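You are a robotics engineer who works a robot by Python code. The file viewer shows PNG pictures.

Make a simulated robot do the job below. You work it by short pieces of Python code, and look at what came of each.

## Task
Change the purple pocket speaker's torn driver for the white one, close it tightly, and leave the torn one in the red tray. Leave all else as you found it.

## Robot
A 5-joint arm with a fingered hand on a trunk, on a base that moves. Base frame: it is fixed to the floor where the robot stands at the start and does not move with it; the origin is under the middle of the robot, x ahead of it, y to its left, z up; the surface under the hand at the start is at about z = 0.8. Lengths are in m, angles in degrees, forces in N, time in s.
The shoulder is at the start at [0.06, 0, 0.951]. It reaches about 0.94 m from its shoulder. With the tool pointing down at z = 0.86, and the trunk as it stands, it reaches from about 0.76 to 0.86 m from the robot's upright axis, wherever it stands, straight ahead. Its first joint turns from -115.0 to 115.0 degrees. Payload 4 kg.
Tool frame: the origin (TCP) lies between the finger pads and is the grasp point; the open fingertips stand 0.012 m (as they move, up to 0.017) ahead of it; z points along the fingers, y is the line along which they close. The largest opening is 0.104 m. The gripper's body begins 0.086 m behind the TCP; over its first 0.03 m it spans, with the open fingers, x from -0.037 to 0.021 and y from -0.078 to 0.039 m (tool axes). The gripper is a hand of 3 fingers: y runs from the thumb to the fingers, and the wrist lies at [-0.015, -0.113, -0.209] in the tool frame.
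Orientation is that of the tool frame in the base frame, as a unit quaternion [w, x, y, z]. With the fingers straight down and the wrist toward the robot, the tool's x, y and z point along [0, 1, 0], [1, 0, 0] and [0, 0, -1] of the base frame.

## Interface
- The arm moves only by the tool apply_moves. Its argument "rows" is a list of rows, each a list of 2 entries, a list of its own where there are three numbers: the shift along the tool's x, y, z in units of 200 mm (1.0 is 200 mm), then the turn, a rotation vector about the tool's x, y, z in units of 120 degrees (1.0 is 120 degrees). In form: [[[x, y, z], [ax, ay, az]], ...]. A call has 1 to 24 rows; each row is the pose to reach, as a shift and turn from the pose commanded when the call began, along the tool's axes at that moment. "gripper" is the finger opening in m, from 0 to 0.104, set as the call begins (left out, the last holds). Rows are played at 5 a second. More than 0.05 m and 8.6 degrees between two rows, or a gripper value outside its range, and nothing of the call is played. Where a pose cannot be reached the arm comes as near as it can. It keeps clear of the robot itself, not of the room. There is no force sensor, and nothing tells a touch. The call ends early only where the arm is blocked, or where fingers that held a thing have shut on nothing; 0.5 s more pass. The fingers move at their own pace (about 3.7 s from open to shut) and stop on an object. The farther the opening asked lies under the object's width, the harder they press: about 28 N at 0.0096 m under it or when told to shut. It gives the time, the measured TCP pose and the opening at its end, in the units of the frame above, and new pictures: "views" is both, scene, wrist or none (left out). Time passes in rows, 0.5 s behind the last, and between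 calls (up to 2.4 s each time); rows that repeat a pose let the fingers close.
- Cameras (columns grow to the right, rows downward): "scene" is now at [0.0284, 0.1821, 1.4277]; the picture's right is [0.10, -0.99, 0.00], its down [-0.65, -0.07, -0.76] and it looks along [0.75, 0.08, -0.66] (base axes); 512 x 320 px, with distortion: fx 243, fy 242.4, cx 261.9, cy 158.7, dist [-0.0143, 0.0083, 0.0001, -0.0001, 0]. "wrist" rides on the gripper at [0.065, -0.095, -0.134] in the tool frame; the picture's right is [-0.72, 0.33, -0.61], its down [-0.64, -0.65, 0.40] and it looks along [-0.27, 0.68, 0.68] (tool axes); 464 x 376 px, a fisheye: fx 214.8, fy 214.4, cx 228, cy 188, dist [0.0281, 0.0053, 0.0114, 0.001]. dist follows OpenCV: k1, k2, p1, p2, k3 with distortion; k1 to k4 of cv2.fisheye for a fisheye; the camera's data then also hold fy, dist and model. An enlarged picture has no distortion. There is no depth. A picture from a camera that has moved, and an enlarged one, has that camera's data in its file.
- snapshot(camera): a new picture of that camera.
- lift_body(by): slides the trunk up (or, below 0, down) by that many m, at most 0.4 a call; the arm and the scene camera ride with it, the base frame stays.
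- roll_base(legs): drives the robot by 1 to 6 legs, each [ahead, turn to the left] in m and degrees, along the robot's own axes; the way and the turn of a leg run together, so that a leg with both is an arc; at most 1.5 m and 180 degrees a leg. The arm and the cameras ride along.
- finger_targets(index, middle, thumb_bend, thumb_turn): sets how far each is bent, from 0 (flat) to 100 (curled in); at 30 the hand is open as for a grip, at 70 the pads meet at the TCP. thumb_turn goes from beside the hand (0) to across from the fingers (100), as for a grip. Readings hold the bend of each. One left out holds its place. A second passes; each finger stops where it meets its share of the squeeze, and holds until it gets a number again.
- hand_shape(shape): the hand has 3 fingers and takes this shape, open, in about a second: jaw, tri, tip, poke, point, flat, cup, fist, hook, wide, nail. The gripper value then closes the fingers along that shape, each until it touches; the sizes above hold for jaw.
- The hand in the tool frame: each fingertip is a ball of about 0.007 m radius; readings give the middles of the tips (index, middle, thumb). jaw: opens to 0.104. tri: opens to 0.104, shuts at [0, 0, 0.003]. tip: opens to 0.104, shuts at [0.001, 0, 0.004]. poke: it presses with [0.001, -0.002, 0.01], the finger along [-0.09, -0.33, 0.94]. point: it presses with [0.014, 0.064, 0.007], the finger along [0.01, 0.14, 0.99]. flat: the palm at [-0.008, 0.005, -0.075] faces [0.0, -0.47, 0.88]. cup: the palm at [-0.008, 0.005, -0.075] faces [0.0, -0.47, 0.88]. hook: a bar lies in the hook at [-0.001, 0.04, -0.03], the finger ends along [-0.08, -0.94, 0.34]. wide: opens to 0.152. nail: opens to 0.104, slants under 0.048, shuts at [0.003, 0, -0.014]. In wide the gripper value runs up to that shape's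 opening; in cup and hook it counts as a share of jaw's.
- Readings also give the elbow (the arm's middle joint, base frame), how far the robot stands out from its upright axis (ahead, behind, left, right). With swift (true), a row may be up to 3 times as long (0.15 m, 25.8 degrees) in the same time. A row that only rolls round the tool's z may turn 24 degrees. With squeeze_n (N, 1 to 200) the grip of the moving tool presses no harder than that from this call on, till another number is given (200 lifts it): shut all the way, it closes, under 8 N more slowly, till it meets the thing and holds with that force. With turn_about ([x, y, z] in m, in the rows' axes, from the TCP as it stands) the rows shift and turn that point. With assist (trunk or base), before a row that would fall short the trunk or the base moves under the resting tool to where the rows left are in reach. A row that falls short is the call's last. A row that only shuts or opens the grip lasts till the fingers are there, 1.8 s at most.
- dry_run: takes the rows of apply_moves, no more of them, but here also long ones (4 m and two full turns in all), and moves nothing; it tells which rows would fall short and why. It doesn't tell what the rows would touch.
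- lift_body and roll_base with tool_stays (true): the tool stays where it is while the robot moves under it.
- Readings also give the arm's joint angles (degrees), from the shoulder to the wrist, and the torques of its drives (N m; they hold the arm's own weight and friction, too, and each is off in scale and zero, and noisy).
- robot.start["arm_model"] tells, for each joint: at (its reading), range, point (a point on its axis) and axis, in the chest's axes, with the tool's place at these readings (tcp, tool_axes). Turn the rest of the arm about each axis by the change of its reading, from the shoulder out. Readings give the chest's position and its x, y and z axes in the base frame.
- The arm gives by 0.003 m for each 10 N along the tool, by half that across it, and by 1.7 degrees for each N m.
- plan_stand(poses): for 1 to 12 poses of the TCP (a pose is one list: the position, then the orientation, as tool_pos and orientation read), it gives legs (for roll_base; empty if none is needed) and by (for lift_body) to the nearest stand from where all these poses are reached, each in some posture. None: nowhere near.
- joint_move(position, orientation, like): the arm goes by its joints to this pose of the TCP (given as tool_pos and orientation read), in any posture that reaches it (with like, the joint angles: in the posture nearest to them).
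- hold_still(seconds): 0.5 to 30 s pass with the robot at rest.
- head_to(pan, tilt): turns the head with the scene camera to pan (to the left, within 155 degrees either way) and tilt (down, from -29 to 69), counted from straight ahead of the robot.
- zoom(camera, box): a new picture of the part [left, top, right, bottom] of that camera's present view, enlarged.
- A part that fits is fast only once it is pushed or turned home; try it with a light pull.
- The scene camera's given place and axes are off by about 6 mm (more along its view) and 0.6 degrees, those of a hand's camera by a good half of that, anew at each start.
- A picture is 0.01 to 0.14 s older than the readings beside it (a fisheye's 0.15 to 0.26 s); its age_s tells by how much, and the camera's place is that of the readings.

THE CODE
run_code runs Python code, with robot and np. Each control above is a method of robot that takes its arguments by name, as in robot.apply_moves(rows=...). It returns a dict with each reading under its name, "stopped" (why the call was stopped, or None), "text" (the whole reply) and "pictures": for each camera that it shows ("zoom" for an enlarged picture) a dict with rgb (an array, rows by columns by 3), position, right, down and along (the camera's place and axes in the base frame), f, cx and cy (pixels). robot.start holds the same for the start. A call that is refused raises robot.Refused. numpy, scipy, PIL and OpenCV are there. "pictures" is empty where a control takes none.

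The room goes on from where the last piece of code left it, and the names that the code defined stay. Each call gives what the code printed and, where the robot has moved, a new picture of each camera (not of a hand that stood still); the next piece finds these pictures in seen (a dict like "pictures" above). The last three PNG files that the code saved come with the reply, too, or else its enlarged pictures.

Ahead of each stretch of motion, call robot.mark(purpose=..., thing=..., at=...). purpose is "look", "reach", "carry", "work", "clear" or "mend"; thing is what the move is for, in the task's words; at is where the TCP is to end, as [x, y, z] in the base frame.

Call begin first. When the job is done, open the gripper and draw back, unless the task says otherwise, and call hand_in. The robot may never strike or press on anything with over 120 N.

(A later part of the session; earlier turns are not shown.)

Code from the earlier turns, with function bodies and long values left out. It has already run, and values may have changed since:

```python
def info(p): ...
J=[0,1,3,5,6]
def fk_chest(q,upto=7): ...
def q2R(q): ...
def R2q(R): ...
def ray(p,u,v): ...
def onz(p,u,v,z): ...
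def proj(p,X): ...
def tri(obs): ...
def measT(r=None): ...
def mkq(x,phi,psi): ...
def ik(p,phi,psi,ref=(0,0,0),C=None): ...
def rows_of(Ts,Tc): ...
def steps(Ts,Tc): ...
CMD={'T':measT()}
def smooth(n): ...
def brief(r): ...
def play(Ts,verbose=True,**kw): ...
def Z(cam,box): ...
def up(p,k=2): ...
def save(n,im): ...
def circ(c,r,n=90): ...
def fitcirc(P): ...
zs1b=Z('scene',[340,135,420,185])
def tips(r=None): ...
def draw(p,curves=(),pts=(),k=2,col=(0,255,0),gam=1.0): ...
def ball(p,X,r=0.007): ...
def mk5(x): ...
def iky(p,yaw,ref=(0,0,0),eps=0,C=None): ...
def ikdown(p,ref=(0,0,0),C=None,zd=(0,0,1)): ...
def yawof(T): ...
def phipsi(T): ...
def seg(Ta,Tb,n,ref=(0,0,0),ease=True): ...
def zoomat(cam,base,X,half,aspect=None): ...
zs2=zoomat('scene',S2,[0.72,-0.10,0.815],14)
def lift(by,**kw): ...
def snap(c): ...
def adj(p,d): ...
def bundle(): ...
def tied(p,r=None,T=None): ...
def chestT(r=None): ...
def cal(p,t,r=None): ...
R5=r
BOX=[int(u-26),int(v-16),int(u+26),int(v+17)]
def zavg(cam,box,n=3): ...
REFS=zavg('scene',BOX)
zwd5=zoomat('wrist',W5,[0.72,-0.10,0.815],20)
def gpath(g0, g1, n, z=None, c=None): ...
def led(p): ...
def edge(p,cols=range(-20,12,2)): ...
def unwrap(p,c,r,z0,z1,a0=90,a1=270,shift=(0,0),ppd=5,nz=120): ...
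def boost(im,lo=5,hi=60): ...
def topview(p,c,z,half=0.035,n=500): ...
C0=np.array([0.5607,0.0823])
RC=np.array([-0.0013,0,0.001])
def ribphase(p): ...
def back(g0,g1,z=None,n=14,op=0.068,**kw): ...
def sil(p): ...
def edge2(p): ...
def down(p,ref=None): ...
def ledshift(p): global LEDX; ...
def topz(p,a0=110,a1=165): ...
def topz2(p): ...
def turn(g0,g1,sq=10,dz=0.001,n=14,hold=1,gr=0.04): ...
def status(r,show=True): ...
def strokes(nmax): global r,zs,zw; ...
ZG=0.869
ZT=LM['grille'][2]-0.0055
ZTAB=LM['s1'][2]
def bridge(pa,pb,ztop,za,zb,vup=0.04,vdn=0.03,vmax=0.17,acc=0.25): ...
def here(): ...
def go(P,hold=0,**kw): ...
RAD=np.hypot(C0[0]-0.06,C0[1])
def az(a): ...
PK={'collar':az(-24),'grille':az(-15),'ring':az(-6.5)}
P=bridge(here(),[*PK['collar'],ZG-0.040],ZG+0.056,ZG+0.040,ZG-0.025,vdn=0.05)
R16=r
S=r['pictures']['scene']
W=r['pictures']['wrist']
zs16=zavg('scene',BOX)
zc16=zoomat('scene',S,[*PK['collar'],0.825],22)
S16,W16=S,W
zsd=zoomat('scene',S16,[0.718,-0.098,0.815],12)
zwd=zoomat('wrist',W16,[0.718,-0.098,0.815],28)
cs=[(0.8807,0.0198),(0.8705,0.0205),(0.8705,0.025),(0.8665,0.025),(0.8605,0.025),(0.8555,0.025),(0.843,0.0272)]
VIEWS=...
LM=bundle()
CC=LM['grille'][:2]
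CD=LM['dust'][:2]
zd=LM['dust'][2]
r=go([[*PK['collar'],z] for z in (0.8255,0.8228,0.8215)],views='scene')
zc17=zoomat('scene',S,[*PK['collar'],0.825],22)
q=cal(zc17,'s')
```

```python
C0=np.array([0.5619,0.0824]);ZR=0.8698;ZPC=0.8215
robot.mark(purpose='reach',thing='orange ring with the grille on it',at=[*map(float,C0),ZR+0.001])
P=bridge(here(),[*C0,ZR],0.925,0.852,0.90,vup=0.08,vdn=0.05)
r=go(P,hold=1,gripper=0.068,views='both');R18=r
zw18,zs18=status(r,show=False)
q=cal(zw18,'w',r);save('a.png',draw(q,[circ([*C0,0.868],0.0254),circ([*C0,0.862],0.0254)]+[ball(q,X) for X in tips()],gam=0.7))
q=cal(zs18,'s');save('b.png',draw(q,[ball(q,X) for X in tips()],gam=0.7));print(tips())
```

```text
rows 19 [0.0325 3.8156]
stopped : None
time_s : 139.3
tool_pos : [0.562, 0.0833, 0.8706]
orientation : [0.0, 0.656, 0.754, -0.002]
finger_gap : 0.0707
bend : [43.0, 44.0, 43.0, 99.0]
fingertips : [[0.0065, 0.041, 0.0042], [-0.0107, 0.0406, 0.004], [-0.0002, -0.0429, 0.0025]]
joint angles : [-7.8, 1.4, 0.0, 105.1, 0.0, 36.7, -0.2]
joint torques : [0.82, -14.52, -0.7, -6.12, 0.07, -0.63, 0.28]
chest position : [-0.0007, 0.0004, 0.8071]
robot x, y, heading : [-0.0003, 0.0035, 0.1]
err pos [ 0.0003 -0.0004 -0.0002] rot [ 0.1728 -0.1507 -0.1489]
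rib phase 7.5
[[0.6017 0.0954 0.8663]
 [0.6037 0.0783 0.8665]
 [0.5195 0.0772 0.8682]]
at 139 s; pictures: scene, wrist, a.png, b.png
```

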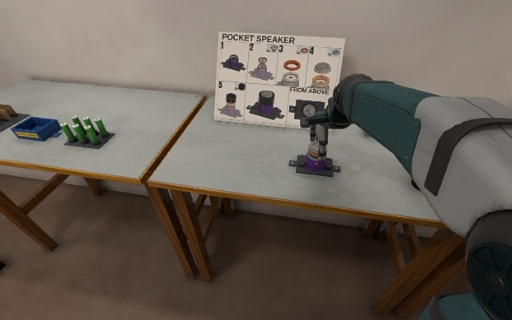

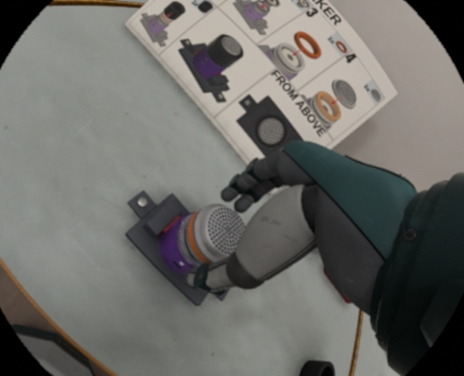

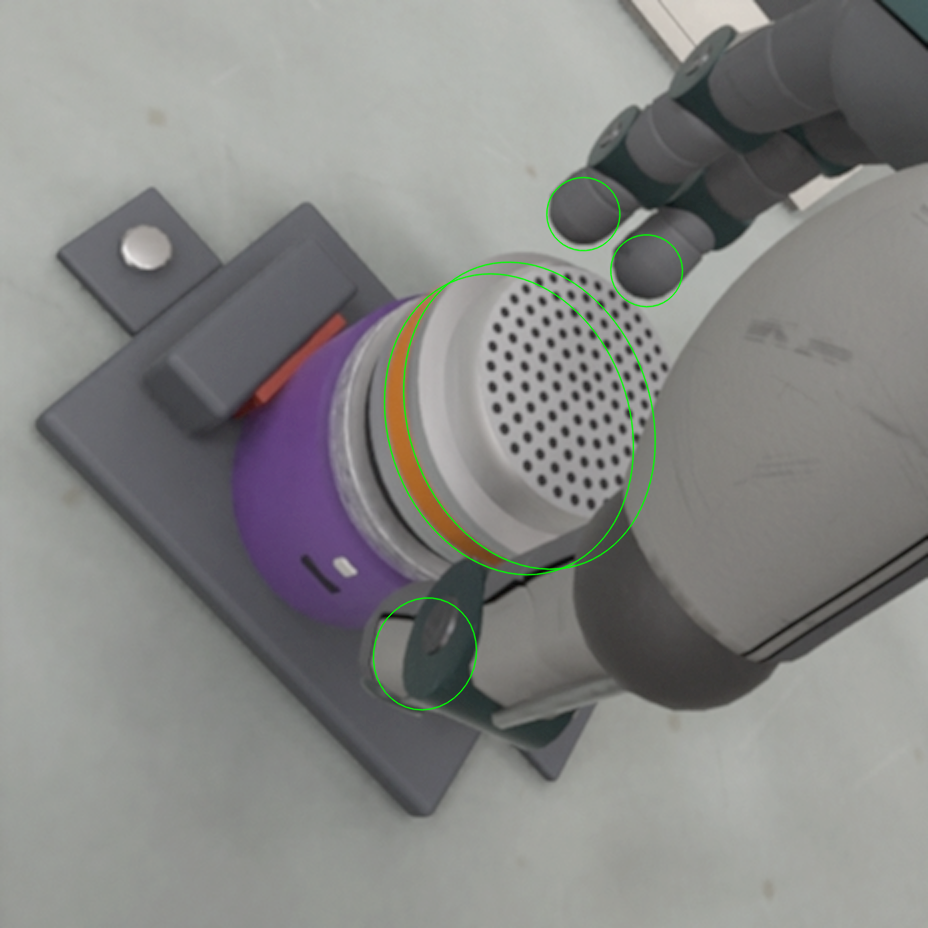

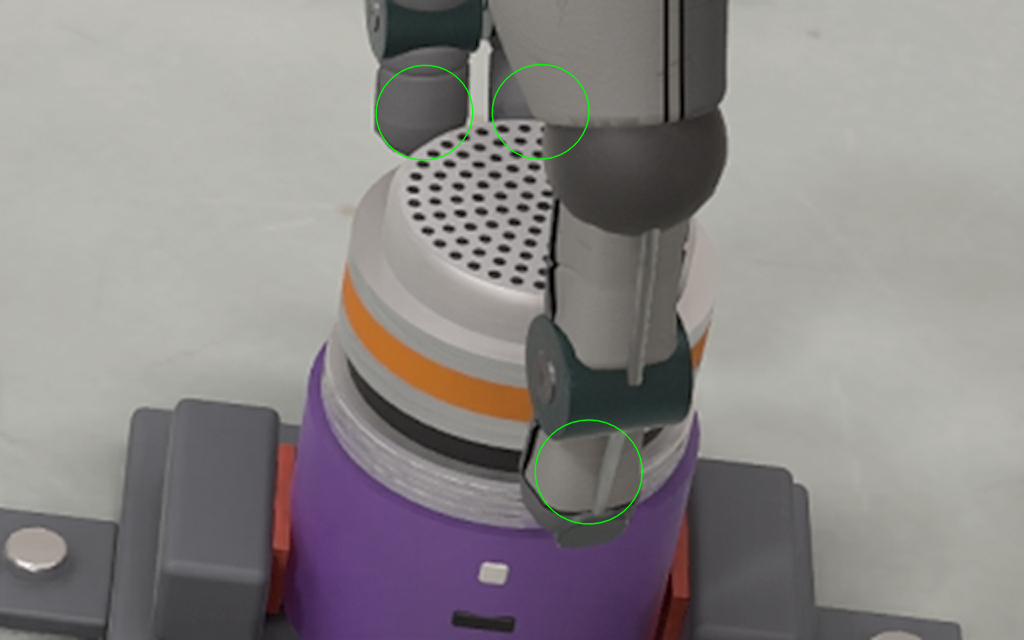

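```python
ZR=0.8688
robot.mark(purpose='carry',thing='orange ring with the grille on it',at=[*map(float,az(-11)),0.812])
r=go([[*C0,ZR]]*5+[[*C0,ZR+d] for d in (0.002,0.005,0.009)],gripper=0.034,squeeze_n=8,views='both');R19=r
zw19,zs19=status(r);print(tips(),fitcirc(tips()))
```

```text
rows 8 [0.004  0.0001]
stopped : None
time_s : 141.3
tool_pos : [0.5618, 0.0828, 0.8783]
orientation : [0.0, 0.656, 0.754, -0.001]
finger_gap : 0.0429
bend : [54.0, 55.0, 52.0, 100.0]
fingertips : [[0.006, 0.028, 0.0035], [-0.0117, 0.0264, 0.0041], [-0.0001, -0.0324, 0.0035]]
joint angles : [-7.8, 1.1, 0.0, 104.2, 0.0, 37.8, -0.2]
joint torques : [0.16, -14.85, -0.7, -6.55, 0.03, -0.56, 0.28]
chest position : [-0.0008, 0.0004, 0.8071]
robot x, y, heading : [-0.0003, 0.0035, 0.1]
err pos [ 0.0001 -0.0009 -0.0005] rot [ 0.0864 -0.0754 -0.1488]
rib phase 1.1
[[0.5887 0.0926 0.8747]
 [0.5896 0.0749 0.8742]
 [0.5297 0.0782 0.8748]] (array([0.56  , 0.0823]), np.float64(0.03052039038153648), np.float64(6.88377095605546e-16))
at 141 s; pictures: scene, wrist, a.png, b.png
```

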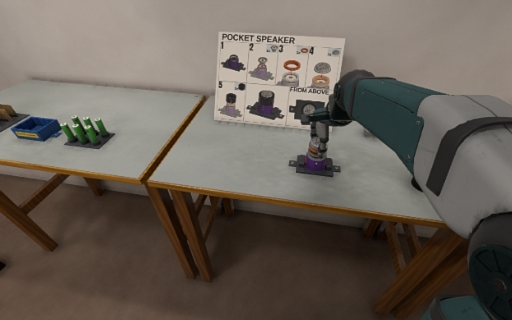

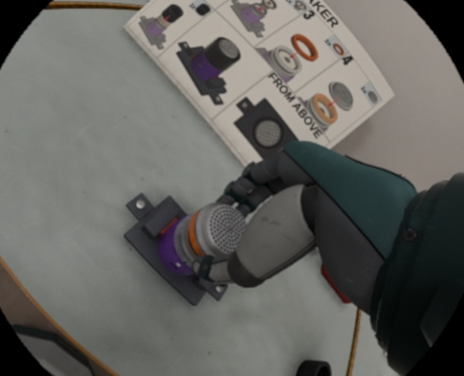

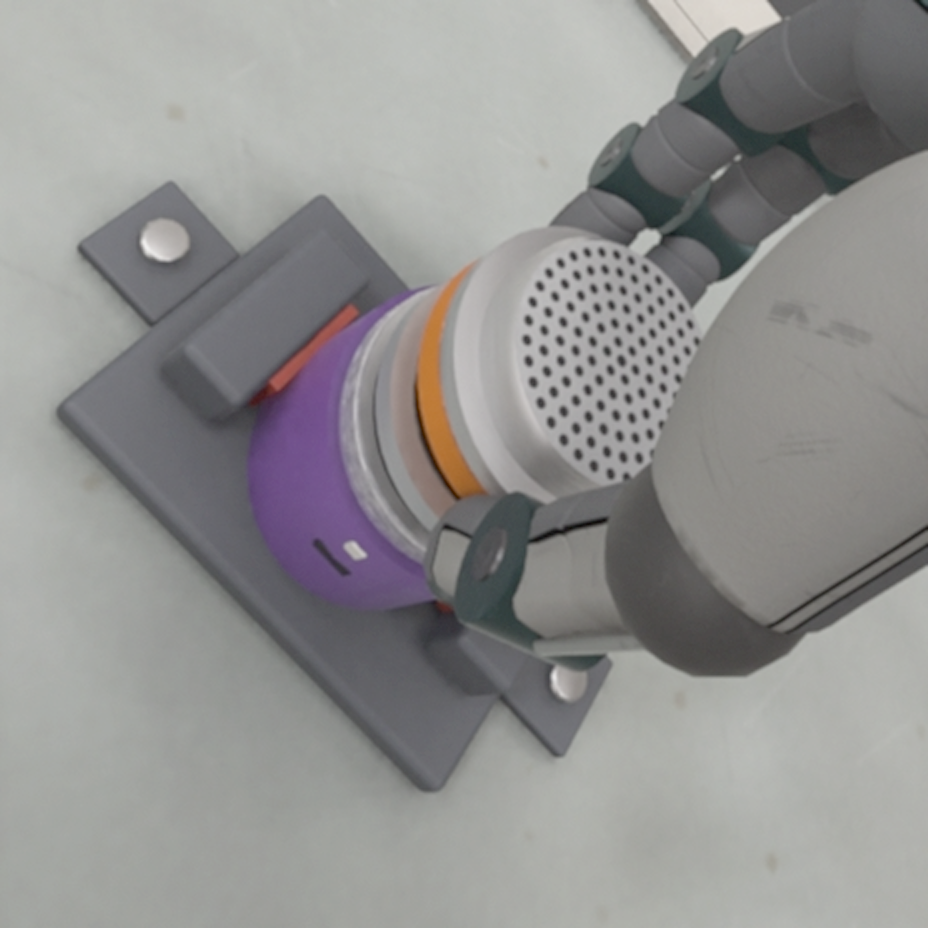

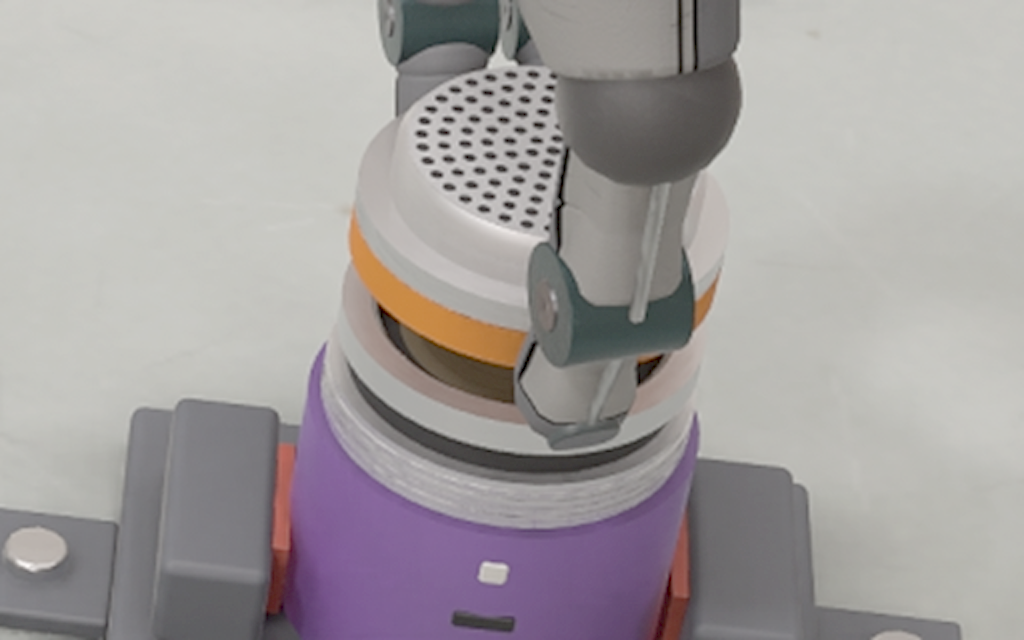

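```python
PK['ring']=az(-11)
P=bridge(here(),[*PK['ring'],0.8145],0.903,0.885,0.835,vdn=0.035,vmax=0.14,acc=0.2)
r=go(P,views='both');R20=r
S=r['pictures']['scene'];W=r['pictures']['wrist']
zs20=zavg('scene',BOX);zc20=zoomat('scene',S,[*PK['ring'],0.812],16);zw20=zoomat('wrist',W,[*PK['ring'],0.81],60)
q=cal(zs20,'s');save('a.png',draw(q,[circ([*C0,0.8618],0.0254)],gam=0.8));q=cal(zc20,'s');save('b.png',draw(q,[circ([*PK['ring'],0.8075],0.0254)],gam=0.7))
q=cal(zw20,'w',r);save('c.png',draw(q,[circ([*PK['ring'],0.8075],0.0254)],gam=0.7));print(tips())
```

```text
rows 15 [0.0269 3.0774]
stopped : None
time_s : 144.8
tool_pos : [0.5592, -0.0949, 0.8138]
orientation : [0.001, 0.779, 0.627, 0.0]
finger_gap : 0.0425
bend : [54.0, 55.0, 53.0, 100.0]
fingertips : [[0.006, 0.028, 0.0035], [-0.0117, 0.0264, 0.0041], [-0.0012, -0.0327, 0.0029]]
joint angles : [12.5, 3.5, 0.0, 112.1, 0.0, 27.3, -0.2]
joint torques : [-0.28, -14.61, -0.42, -5.95, 0.08, -0.68, 0.32]
chest position : [-0.0008, 0.0004, 0.8071]
robot x, y, heading : [-0.0003, 0.0035, 0.1]
err pos [ 0.0008  0.0007 -0.0017] rot [-0.0894 -0.0717 -0.1851]
[[ 0.5878 -0.095   0.8103]
 [ 0.5825 -0.112   0.8098]
 [ 0.527  -0.0891  0.8109]]
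at 145 s; pictures: scene, wrist, a.png, b.png, c.png
```

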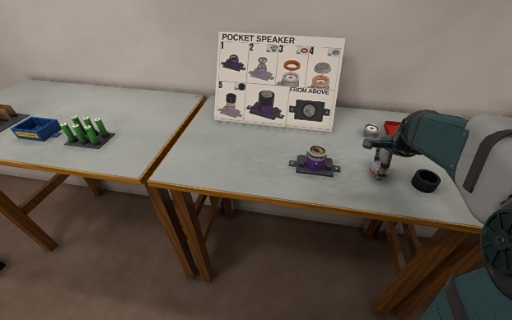

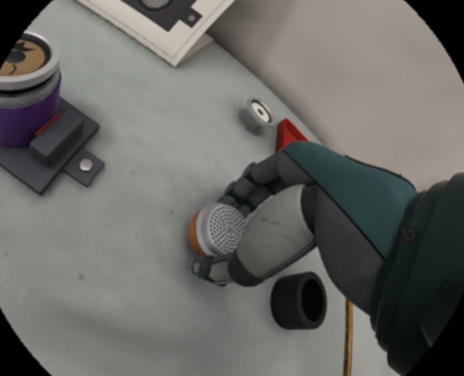

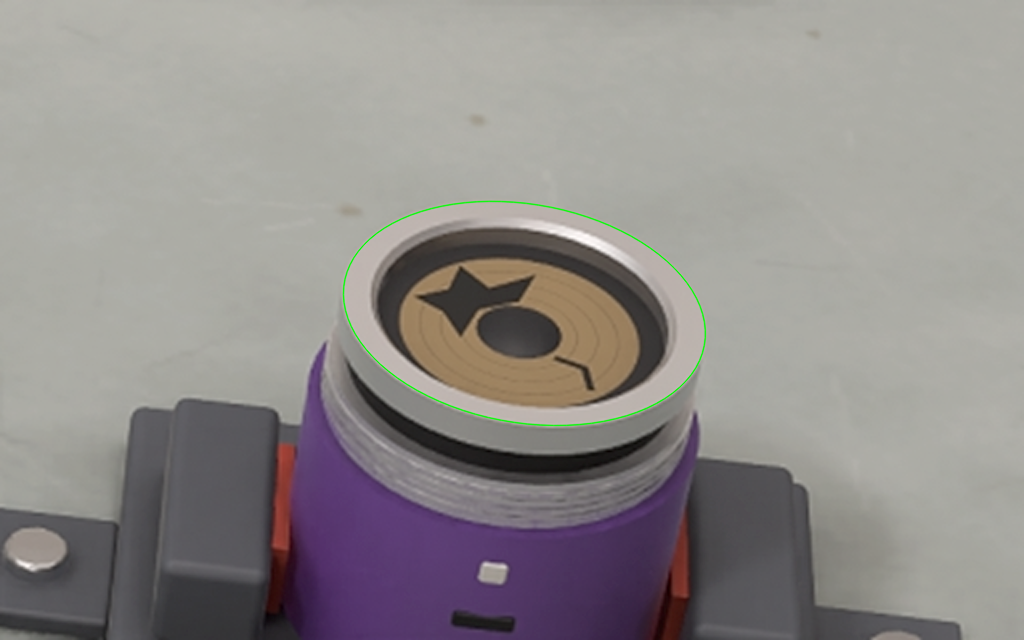

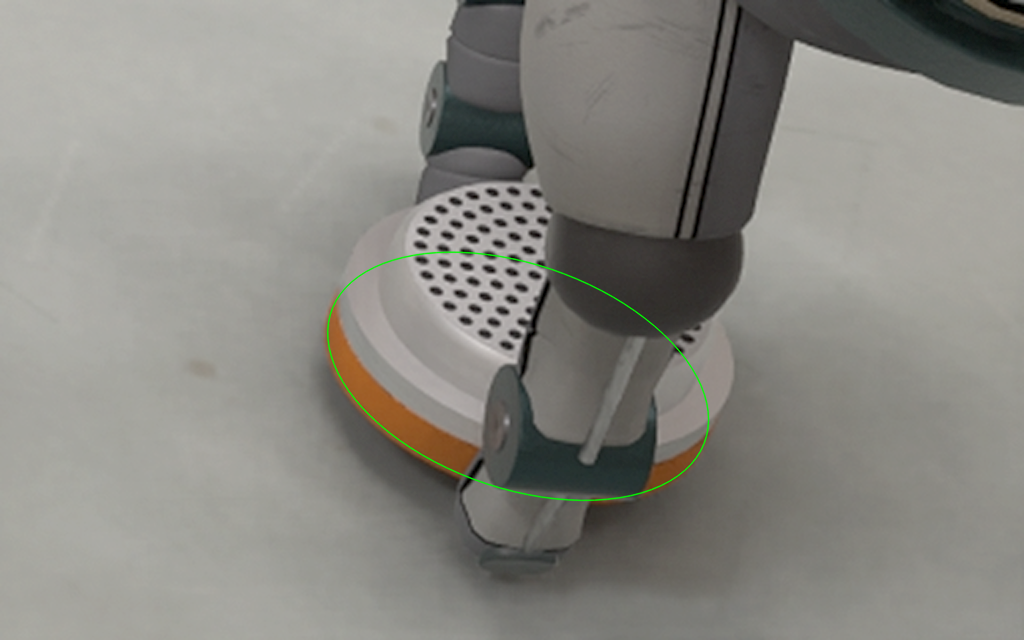

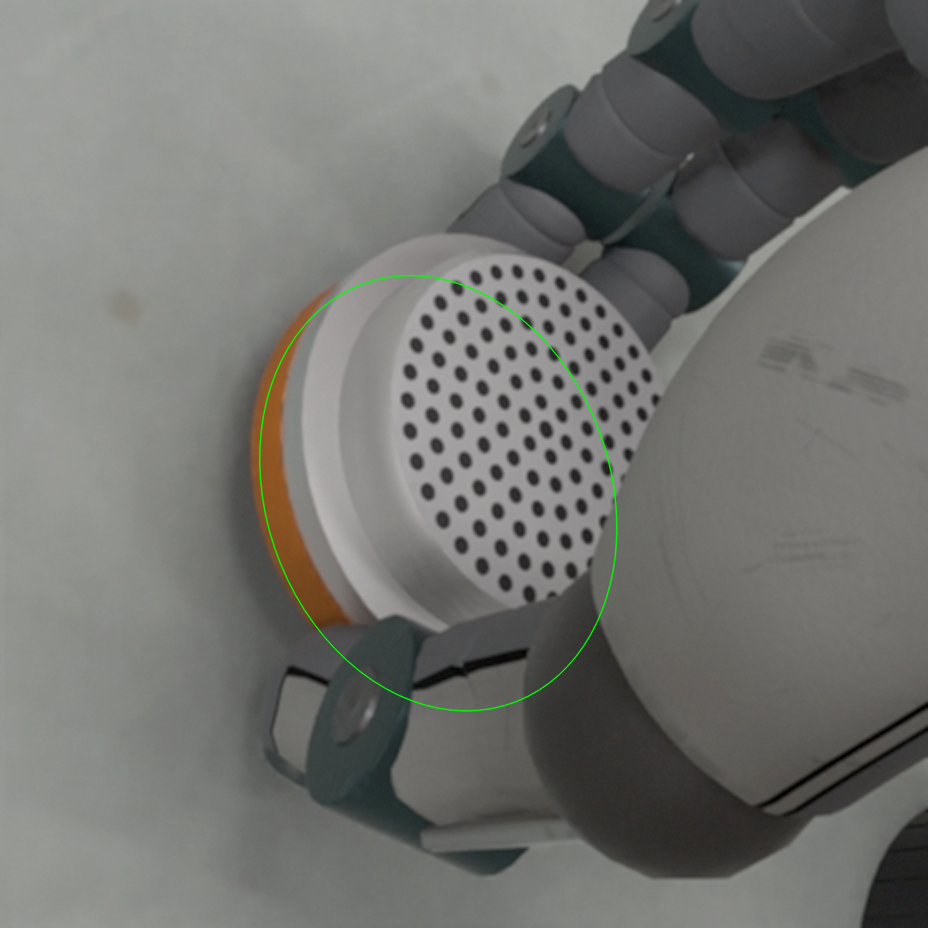

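```python
ZPR=0.8113
r=go([[*PK['ring'],z] for z in (0.8128,ZPR)],views='both');R21=r
zc21=zoomat('scene',S,[*PK['ring'],0.812],16)
q=cal(zc21,'s');save('b.png',draw(q,[circ([*PK['ring'],0.804],0.0254)],gam=0.7));print(tips())
for p in [[*CD,0.831],[*CD,0.88],[0.755,-0.225,0.836],[0.755,-0.225,0.875],[0.755,-0.225,0.89],[0.765,-0.238,0.87]]:
    T,qq,e=ikdown(np.array(p),RC);print(p,qq[J],e)
print(robot.dry_run(rows=rows_of([down([*CD,0.88]),down([0.757,-0.23,0.875]),down([0.757,-0.23,0.836])],CMD['T']))['text'])
```

```text
rows 2 [0.0017 0.    ]
stopped : None
time_s : 145.3
tool_pos : [0.5585, -0.0968, 0.812]
orientation : [0.001, 0.779, 0.627, 0.001]
finger_gap : 0.0425
bend : [54.0, 55.0, 53.0, 100.0]
fingertips : [[0.006, 0.028, 0.0035], [-0.0117, 0.0264, 0.0041], [-0.0001, -0.0317, 0.0037]]
joint angles : [12.5, 3.7, 0.0, 112.3, 0.0, 26.9, -0.2]
joint torques : [-0.08, -12.87, -0.49, -5.03, 0.07, -0.46, 0.3]
chest position : [-0.0009, 0.0004, 0.8072]
robot x, y, heading : [-0.0003, 0.0035, 0.1]
err pos [ 0.0001 -0.0012 -0.0003] rot [-0.1611  0.0177 -0.1852]
[[ 0.5871 -0.0969  0.8086]
 [ 0.5818 -0.1139  0.808 ]
 [ 0.5275 -0.0901  0.8082]]
[np.float64(0.7501243270922824), np.float64(-0.11425865159377807), 0.831] [10.5104 36.0195 62.7803 44.1936 -0.0183] 1.3392275496535395e-15
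[np.float64(0.7501243270922824), np.float64(-0.11425865159377807), 0.88] [10.5098 36.2648 54.4945 52.234  -0.0183] 2.204650135827581e-15
[0.755, -0.225, 0.836] [19.0015 43.5531 49.2467 50.192  -0.0176] 2.482357558763347e-15
[0.755, -0.225, 0.875] [19.0011 45.0208 40.3678 57.6031 -0.0176] 4.8808224723364426e-15
[0.755, -0.225, 0.89] [19.001  46.2597 35.7052 61.0267 -0.0176] 1.3486956830692852e-14
[0.765, -0.238, 0.87] [19.6969 50.0705 32.1473 60.7737 -0.0175] 1.1596164153080512e-14
every row is in reach
fingertips at the last pose, as now bent (base frame): [[0.785, -0.232, 0.832], [0.779, -0.248, 0.832], [0.727, -0.218, 0.833]]
at 145 s; pictures: scene, wrist, b.png
```

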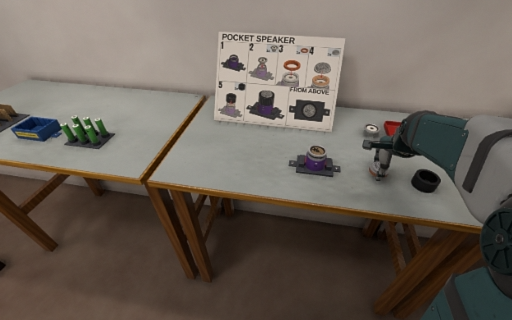

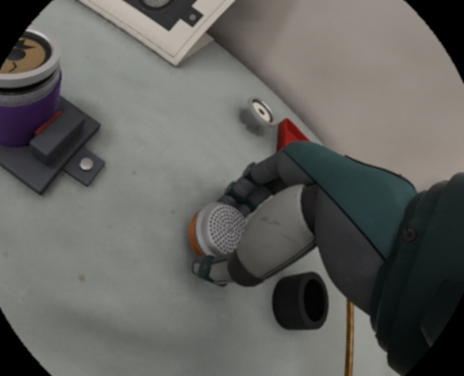

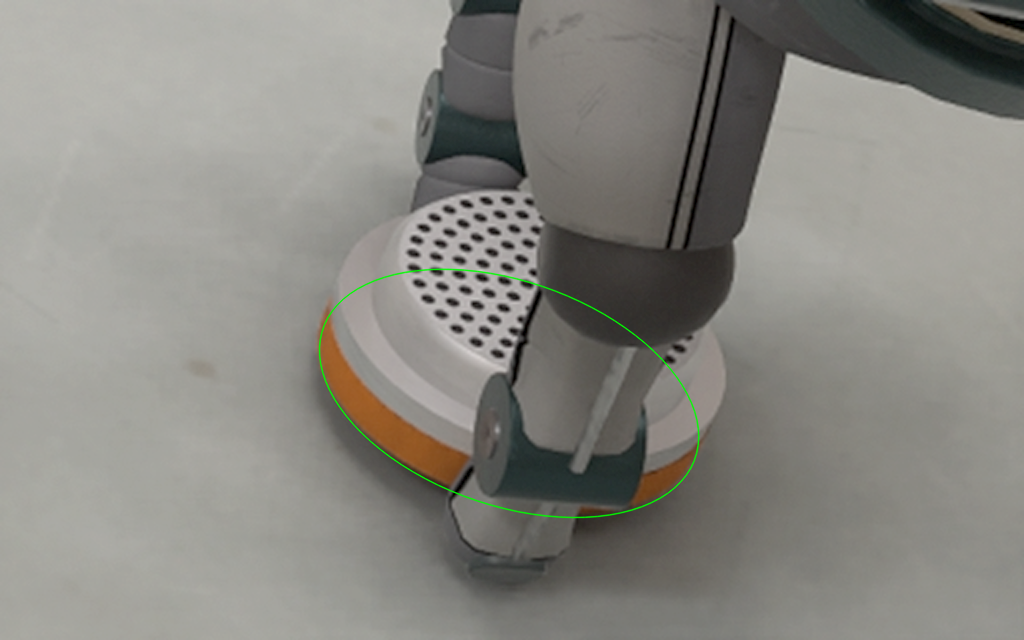

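```python
ZD=0.8628
robot.mark(purpose='reach',thing='torn driver',at=[*map(float,C0),ZD+0.001])
P=bridge(here(),[*C0,ZD],0.905,0.835,0.882,vup=0.07,vdn=0.05)
r=go(P,hold=2,gripper=0.064,views='both');R22=r
zw22,zs22=status(r,show=False)
q=cal(zw22,'w',r);save('a.png',draw(q,[circ([*C0,0.8618],0.0254),circ([*C0,0.8568],0.0254)]+[ball(q,X) for X in tips()],gam=0.7))
q=cal(zs22,'s');save('b.png',draw(q,[ball(q,X) for X in tips()],gam=0.7));print(tips())
```

```text
rows 15 [0.0333 3.8117]
stopped : None
time_s : 149.4
tool_pos : [0.5621, 0.0837, 0.8623]
orientation : [-0.001, 0.659, 0.752, 0.001]
finger_gap : 0.0642
bend : [46.0, 45.0, 45.0, 99.0]
fingertips : [[0.006, 0.0392, 0.005], [-0.0105, 0.0384, 0.0032], [-0.0001, -0.04, 0.0032]]
joint angles : [-7.7, 1.5, 0.0, 106.3, 0.0, 35.2, 0.1]
joint torques : [0.54, -14.91, -0.63, -6.09, 0.1, -0.62, 0.31]
chest position : [-0.0007, 0.0004, 0.8071]
robot x, y, heading : [-0.0003, 0.0035, 0.1]
err pos [ 0.0004  0.     -0.0015] rot [-0.011   0.1617  0.2609]
rib phase 9.3
[[0.6002 0.0948 0.8573]
 [0.6015 0.0783 0.8591]
 [0.5225 0.0784 0.8591]]
at 149 s; pictures: scene, wrist, a.png, b.png
```

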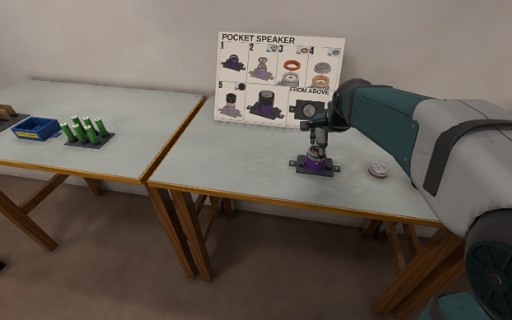

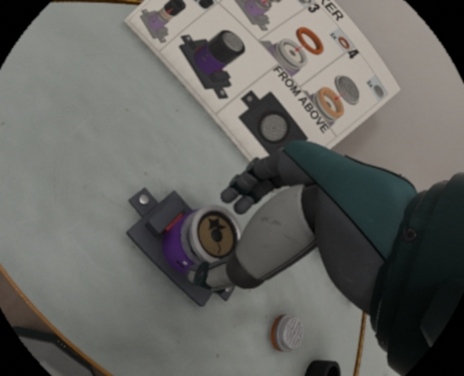

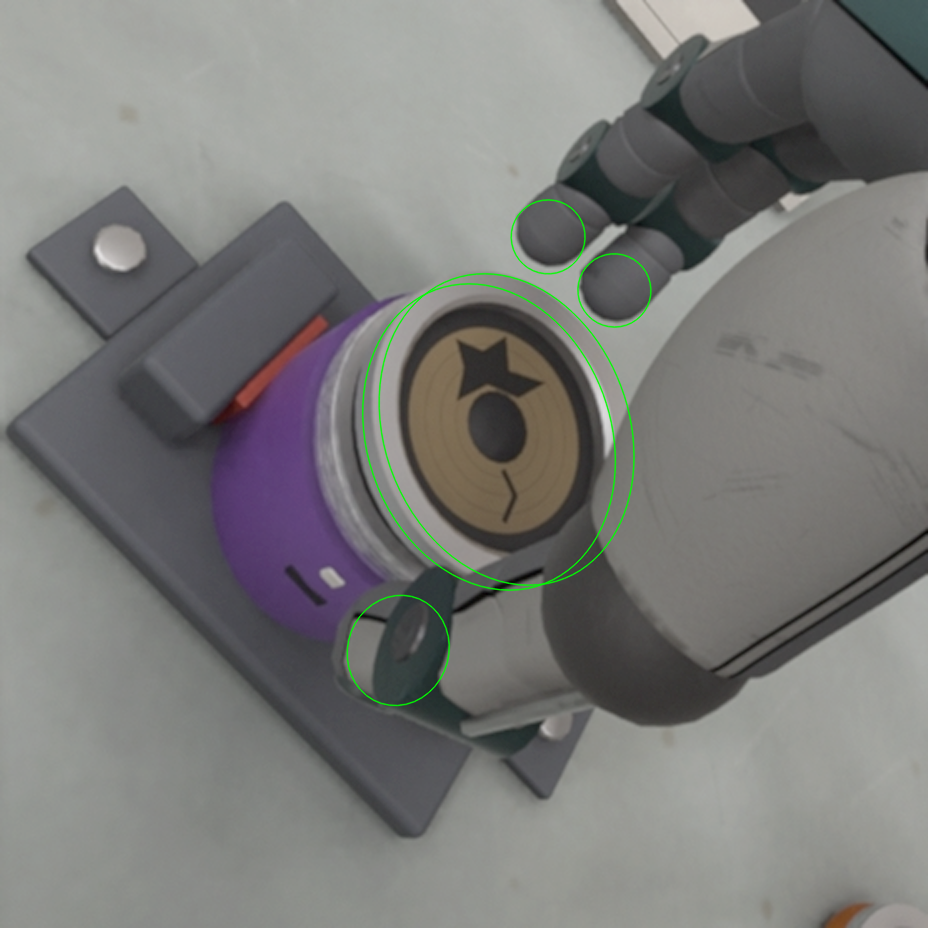

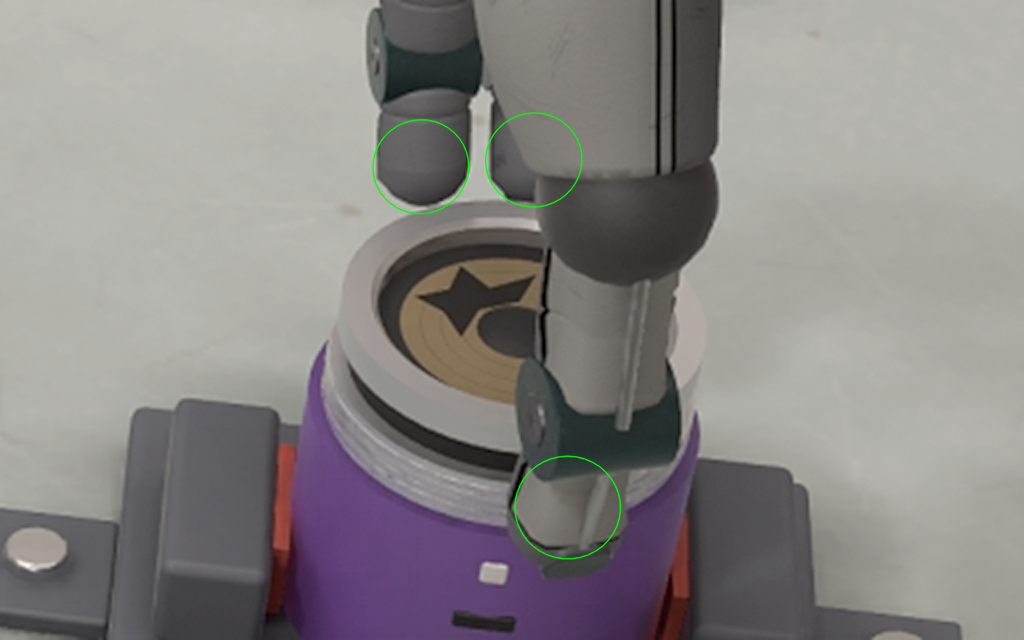

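```python
S=r['pictures']['scene'];W=r['pictures']['wrist']
zr22=zoomat('scene',S,[*PK['ring'],0.812],16);zwr22=zoomat('wrist',W,[*PK['ring'],0.81],30)
q=cal(zr22,'s');save('c.png',draw(q,[circ([*PK['ring'],0.804],0.0254)],gam=0.7))
PT_=np.array([0.760,-0.233])
robot.mark(purpose='carry',thing='torn driver',at=[*map(float,PT_),0.835])
r=go([[*C0,ZD]]*2+[[*C0,ZD+d] for d in (0.002,0.006,0.012)],gripper=0.034,squeeze_n=8,views='both');R23=r
zw23,zs23=status(r);print(tips(),fitcirc(tips()))
```

```text
rows 5 [0.006  0.0001]
stopped : None
time_s : 151.4
tool_pos : [0.5623, 0.0838, 0.8756]
orientation : [-0.001, 0.659, 0.752, 0.001]
finger_gap : 0.0428
bend : [54.0, 55.0, 53.0, 100.0]
fingertips : [[0.0061, 0.0282, 0.0042], [-0.0115, 0.0268, 0.0042], [0.0003, -0.0307, 0.0032]]
joint angles : [-7.7, 1.0, 0.0, 104.8, 0.0, 37.2, 0.1]
joint torques : [0.12, -14.51, -0.63, -6.5, 0.01, -0.64, 0.3]
chest position : [-0.0008, 0.0004, 0.8071]
robot x, y, heading : [-0.0003, 0.0035, 0.1]
err pos [ 0.0006  0.0001 -0.0002] rot [-0.011   0.1617  0.261 ]
rib phase 4.6
[[0.5895 0.0936 0.8714]
 [0.5904 0.0759 0.8714]
 [0.5318 0.0801 0.8724]] (array([0.5615, 0.0833]), np.float64(0.029817869603998577), np.float64(5.82584782806539e-16))
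at 151 s; pictures: scene, wrist, c.png, a.png, b.png
```

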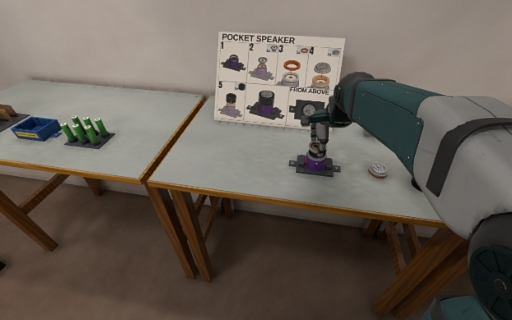

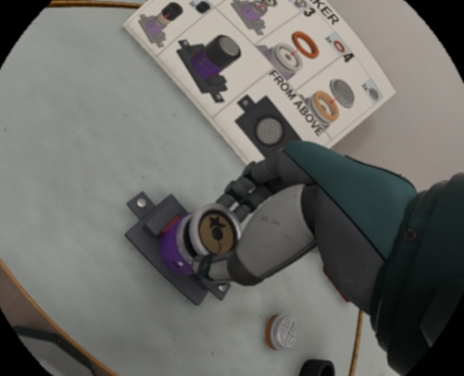

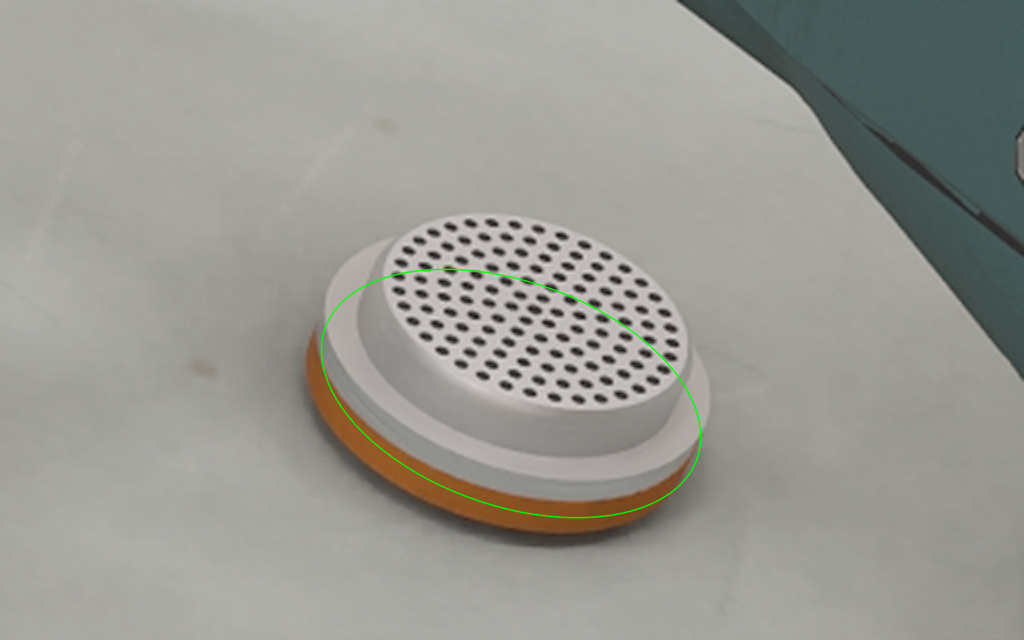

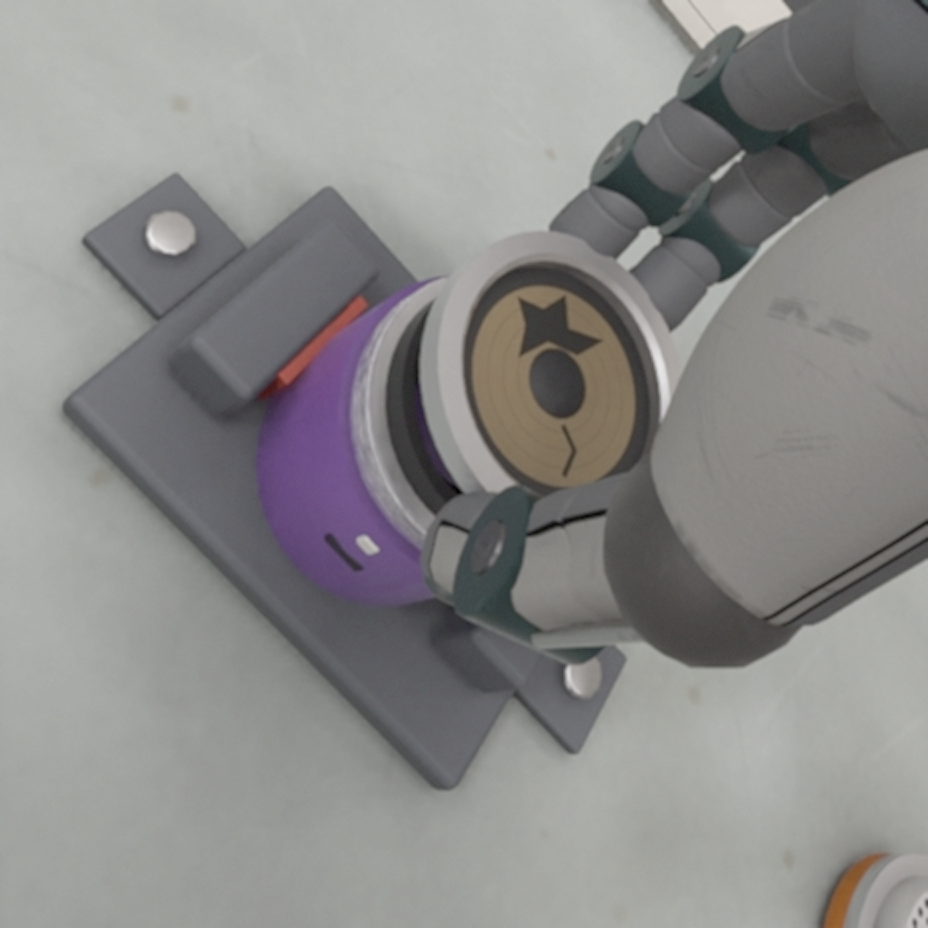

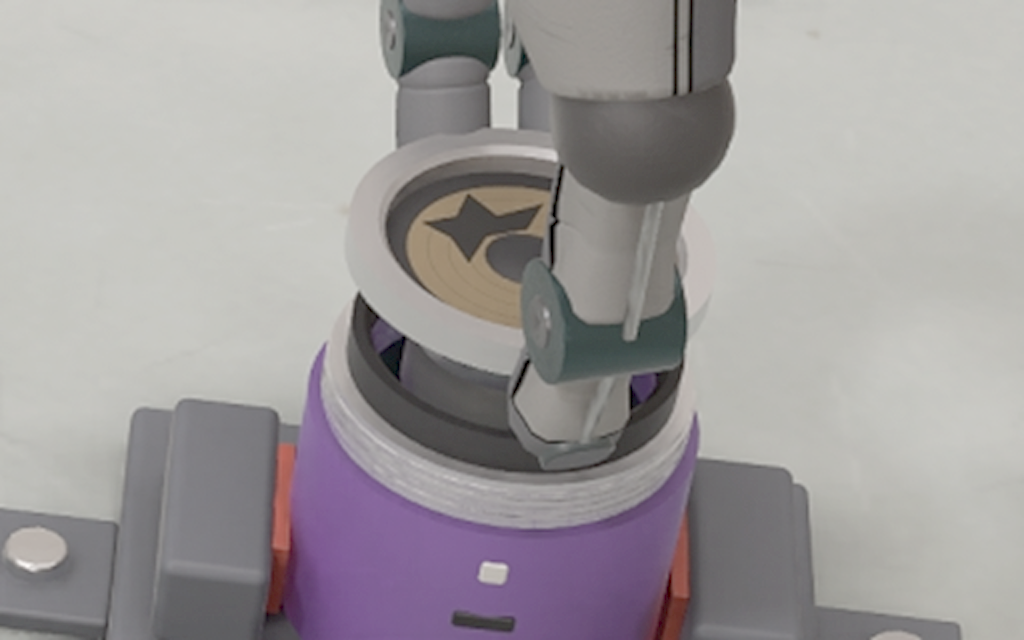

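```python
P=bridge(here(),[*PT_,0.8365],0.915,0.897,0.855,vup=0.05,vdn=0.04,vmax=0.15,acc=0.2)
print(robot.dry_run(rows=rows_of([down(p) for p in P],CMD['T']))['text'])
r=go(P,views='both');R24=r
S=r['pictures']['scene'];W=r['pictures']['wrist']
zs24=zavg('scene',BOX);zc24=zoomat('scene',S,[*PT_,0.815],18);zw24=zoomat('wrist',W,[*PT_,0.82],70)
q=cal(zs24,'s');save('a.png',draw(q,[circ([*C0,0.8568],0.0228)],gam=0.7));q=cal(zc24,'s');save('b.png',draw(q,[circ([*PT_,0.8355],0.0254)],gam=0.7))
q=cal(zw24,'w',r);save('c.png',draw(q,[circ([*PT_,0.8355],0.0254)],gam=0.7));print(tips())
```

```text
every row is in reach
fingertips at the last pose, as now bent (base frame): [[0.789, -0.236, 0.832], [0.782, -0.252, 0.832], [0.731, -0.222, 0.833]]
rows 21 [0.0295 2.7189]
stopped : None
time_s : 155.9
tool_pos : [0.7615, -0.2336, 0.8367]
orientation : [-0.001, 0.816, 0.577, -0.001]
finger_gap : 0.0424
bend : [54.0, 55.0, 53.0, 100.0]
fingertips : [[0.0061, 0.0282, 0.0042], [-0.0107, 0.0273, 0.0039], [-0.0004, -0.0324, 0.0031]]
joint angles : [19.6, 46.1, 0.0, 44.7, 0.0, 52.4, -0.1]
joint torques : [0.11, -30.46, -0.56, -6.38, 0.08, -0.71, 0.25]
chest position : [-0.0007, 0.0003, 0.8071]
robot x, y, heading : [-0.0003, 0.0035, 0.1]
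err pos [ 0.0011 -0.0018 -0.0008] rot [ 0.1598 -0.0274  0.0151]
[[ 0.7901 -0.2372  0.8324]
 [ 0.7837 -0.2528  0.8327]
 [ 0.7308 -0.2232  0.8337]]
at 156 s; pictures: scene, wrist, a.png, b.png, c.png
```

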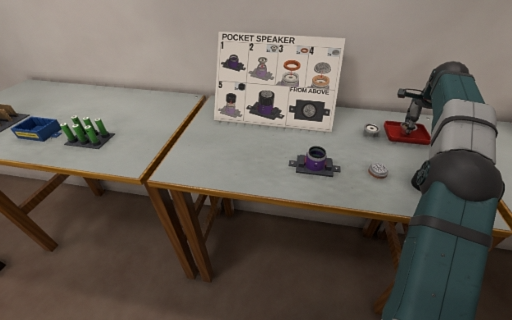

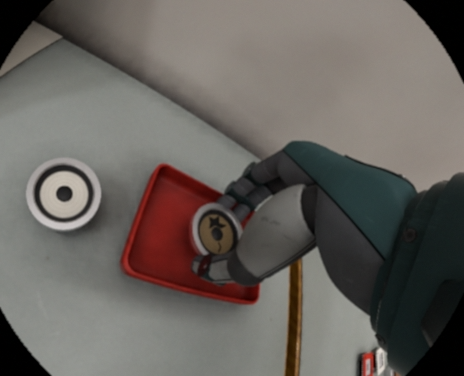

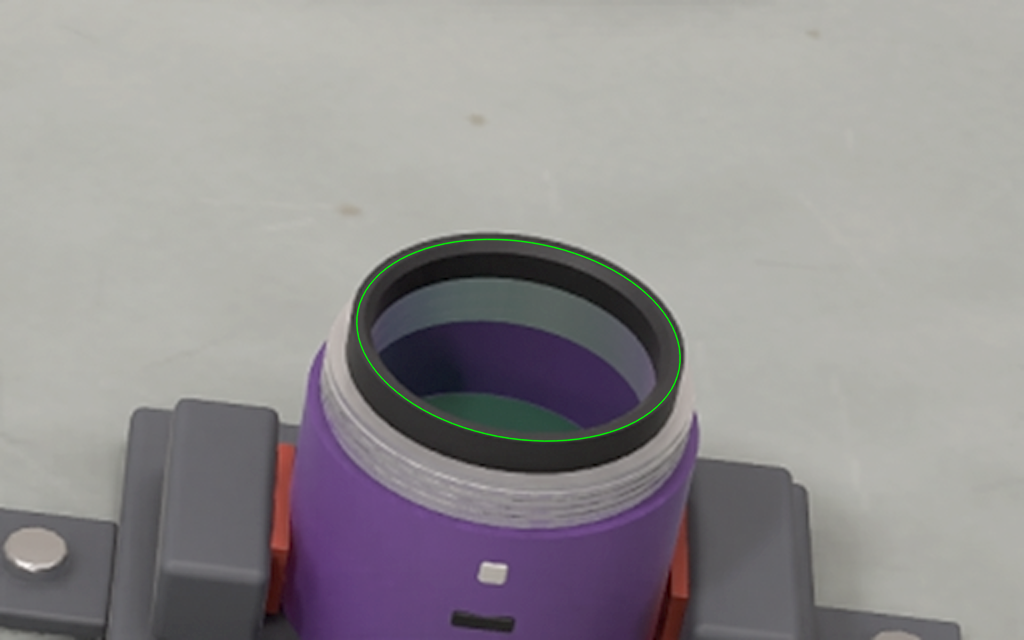

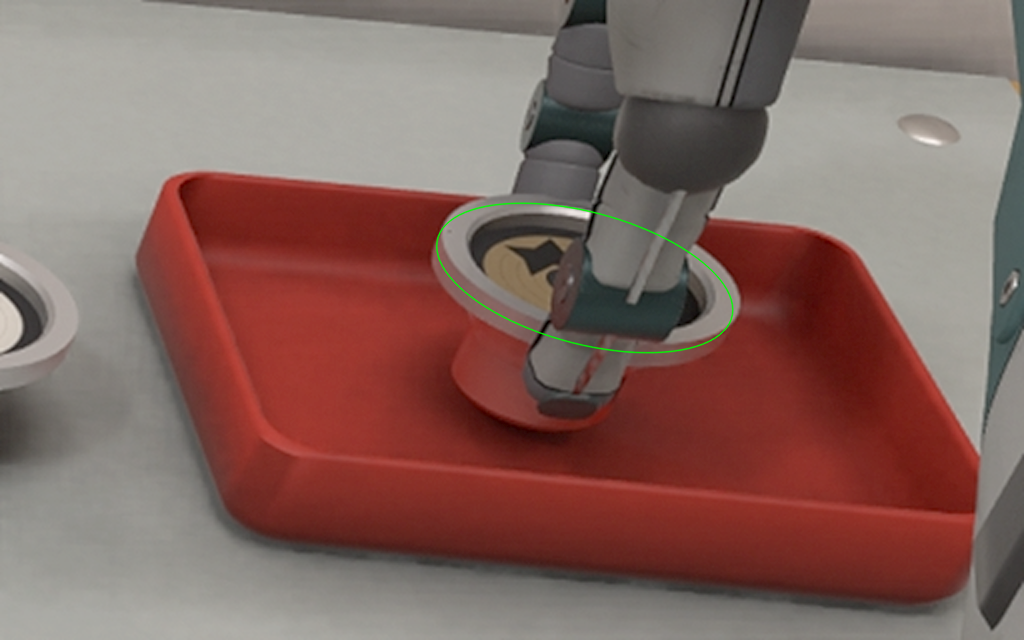

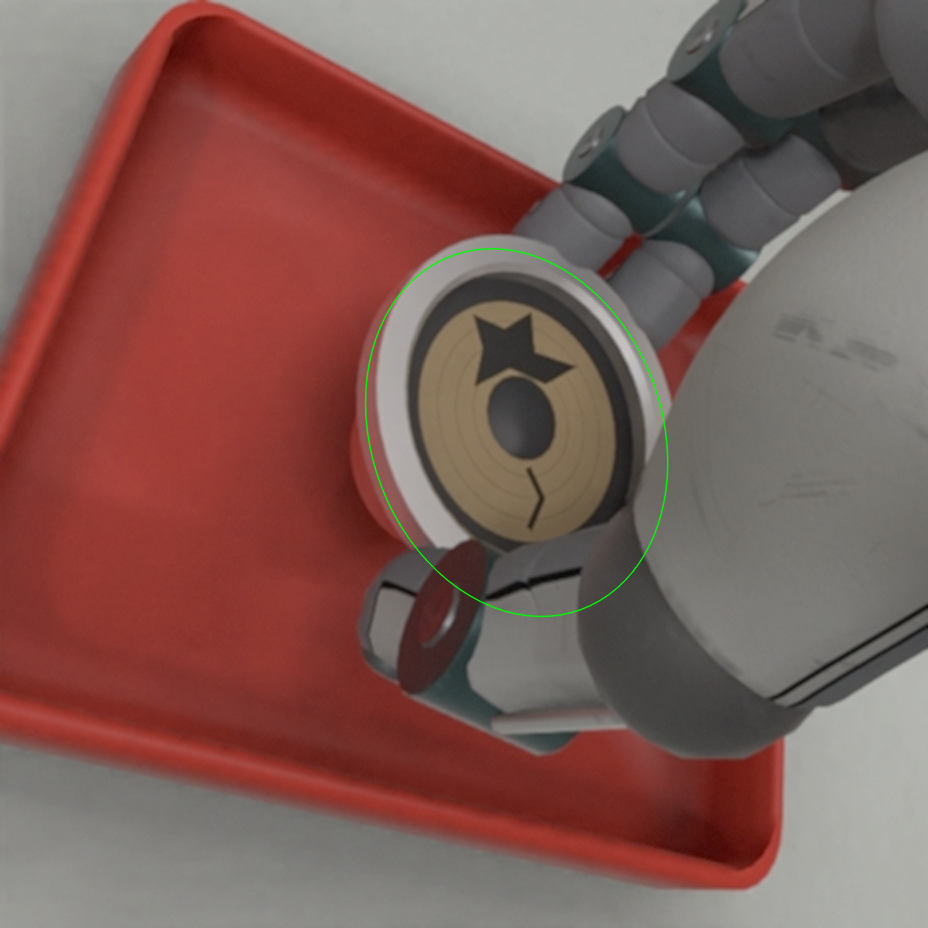

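```python
zwd24=zoomat('wrist',W,[*CD,0.826],48);q=cal(zwd24,'w',R24);save('a.png',draw(q,[circ([*CD,0.8284],0.0254)],[[*CD,0.8244]]))
r=go([[*PT_,z] for z in (0.8338,0.832,0.8312)],views='both');R25=r
zc25=zoomat('scene',S,[*PT_,0.815],18);q=cal(zc25,'s');save('b.png',draw(q,[circ([*PT_,0.8315],0.0254)],gam=0.7))
```

```text
rows 3 [0.0027 0.    ]
stopped : None
time_s : 156.8
tool_pos : [0.7606, -0.2321, 0.8322]
orientation : [-0.001, 0.816, 0.577, -0.001]
finger_gap : 0.0424
bend : [54.0, 55.0, 53.0, 100.0]
fingertips : [[0.0061, 0.0282, 0.0042], [-0.0107, 0.0273, 0.0039], [-0.0004, -0.0324, 0.0031]]
joint angles : [19.5, 46.0, 0.0, 45.8, 0.0, 51.4, 0.0]
joint torques : [0.87, -28.71, -0.66, -6.21, 0.08, -0.48, 0.27]
chest position : [-0.0008, 0.0003, 0.8071]
robot x, y, heading : [-0.0003, 0.0035, 0.1]
err pos [ 0.0002 -0.0003  0.    ] rot [ 0.1598 -0.0274  0.0151]
at 157 s; pictures: scene, wrist, a.png, b.png
```

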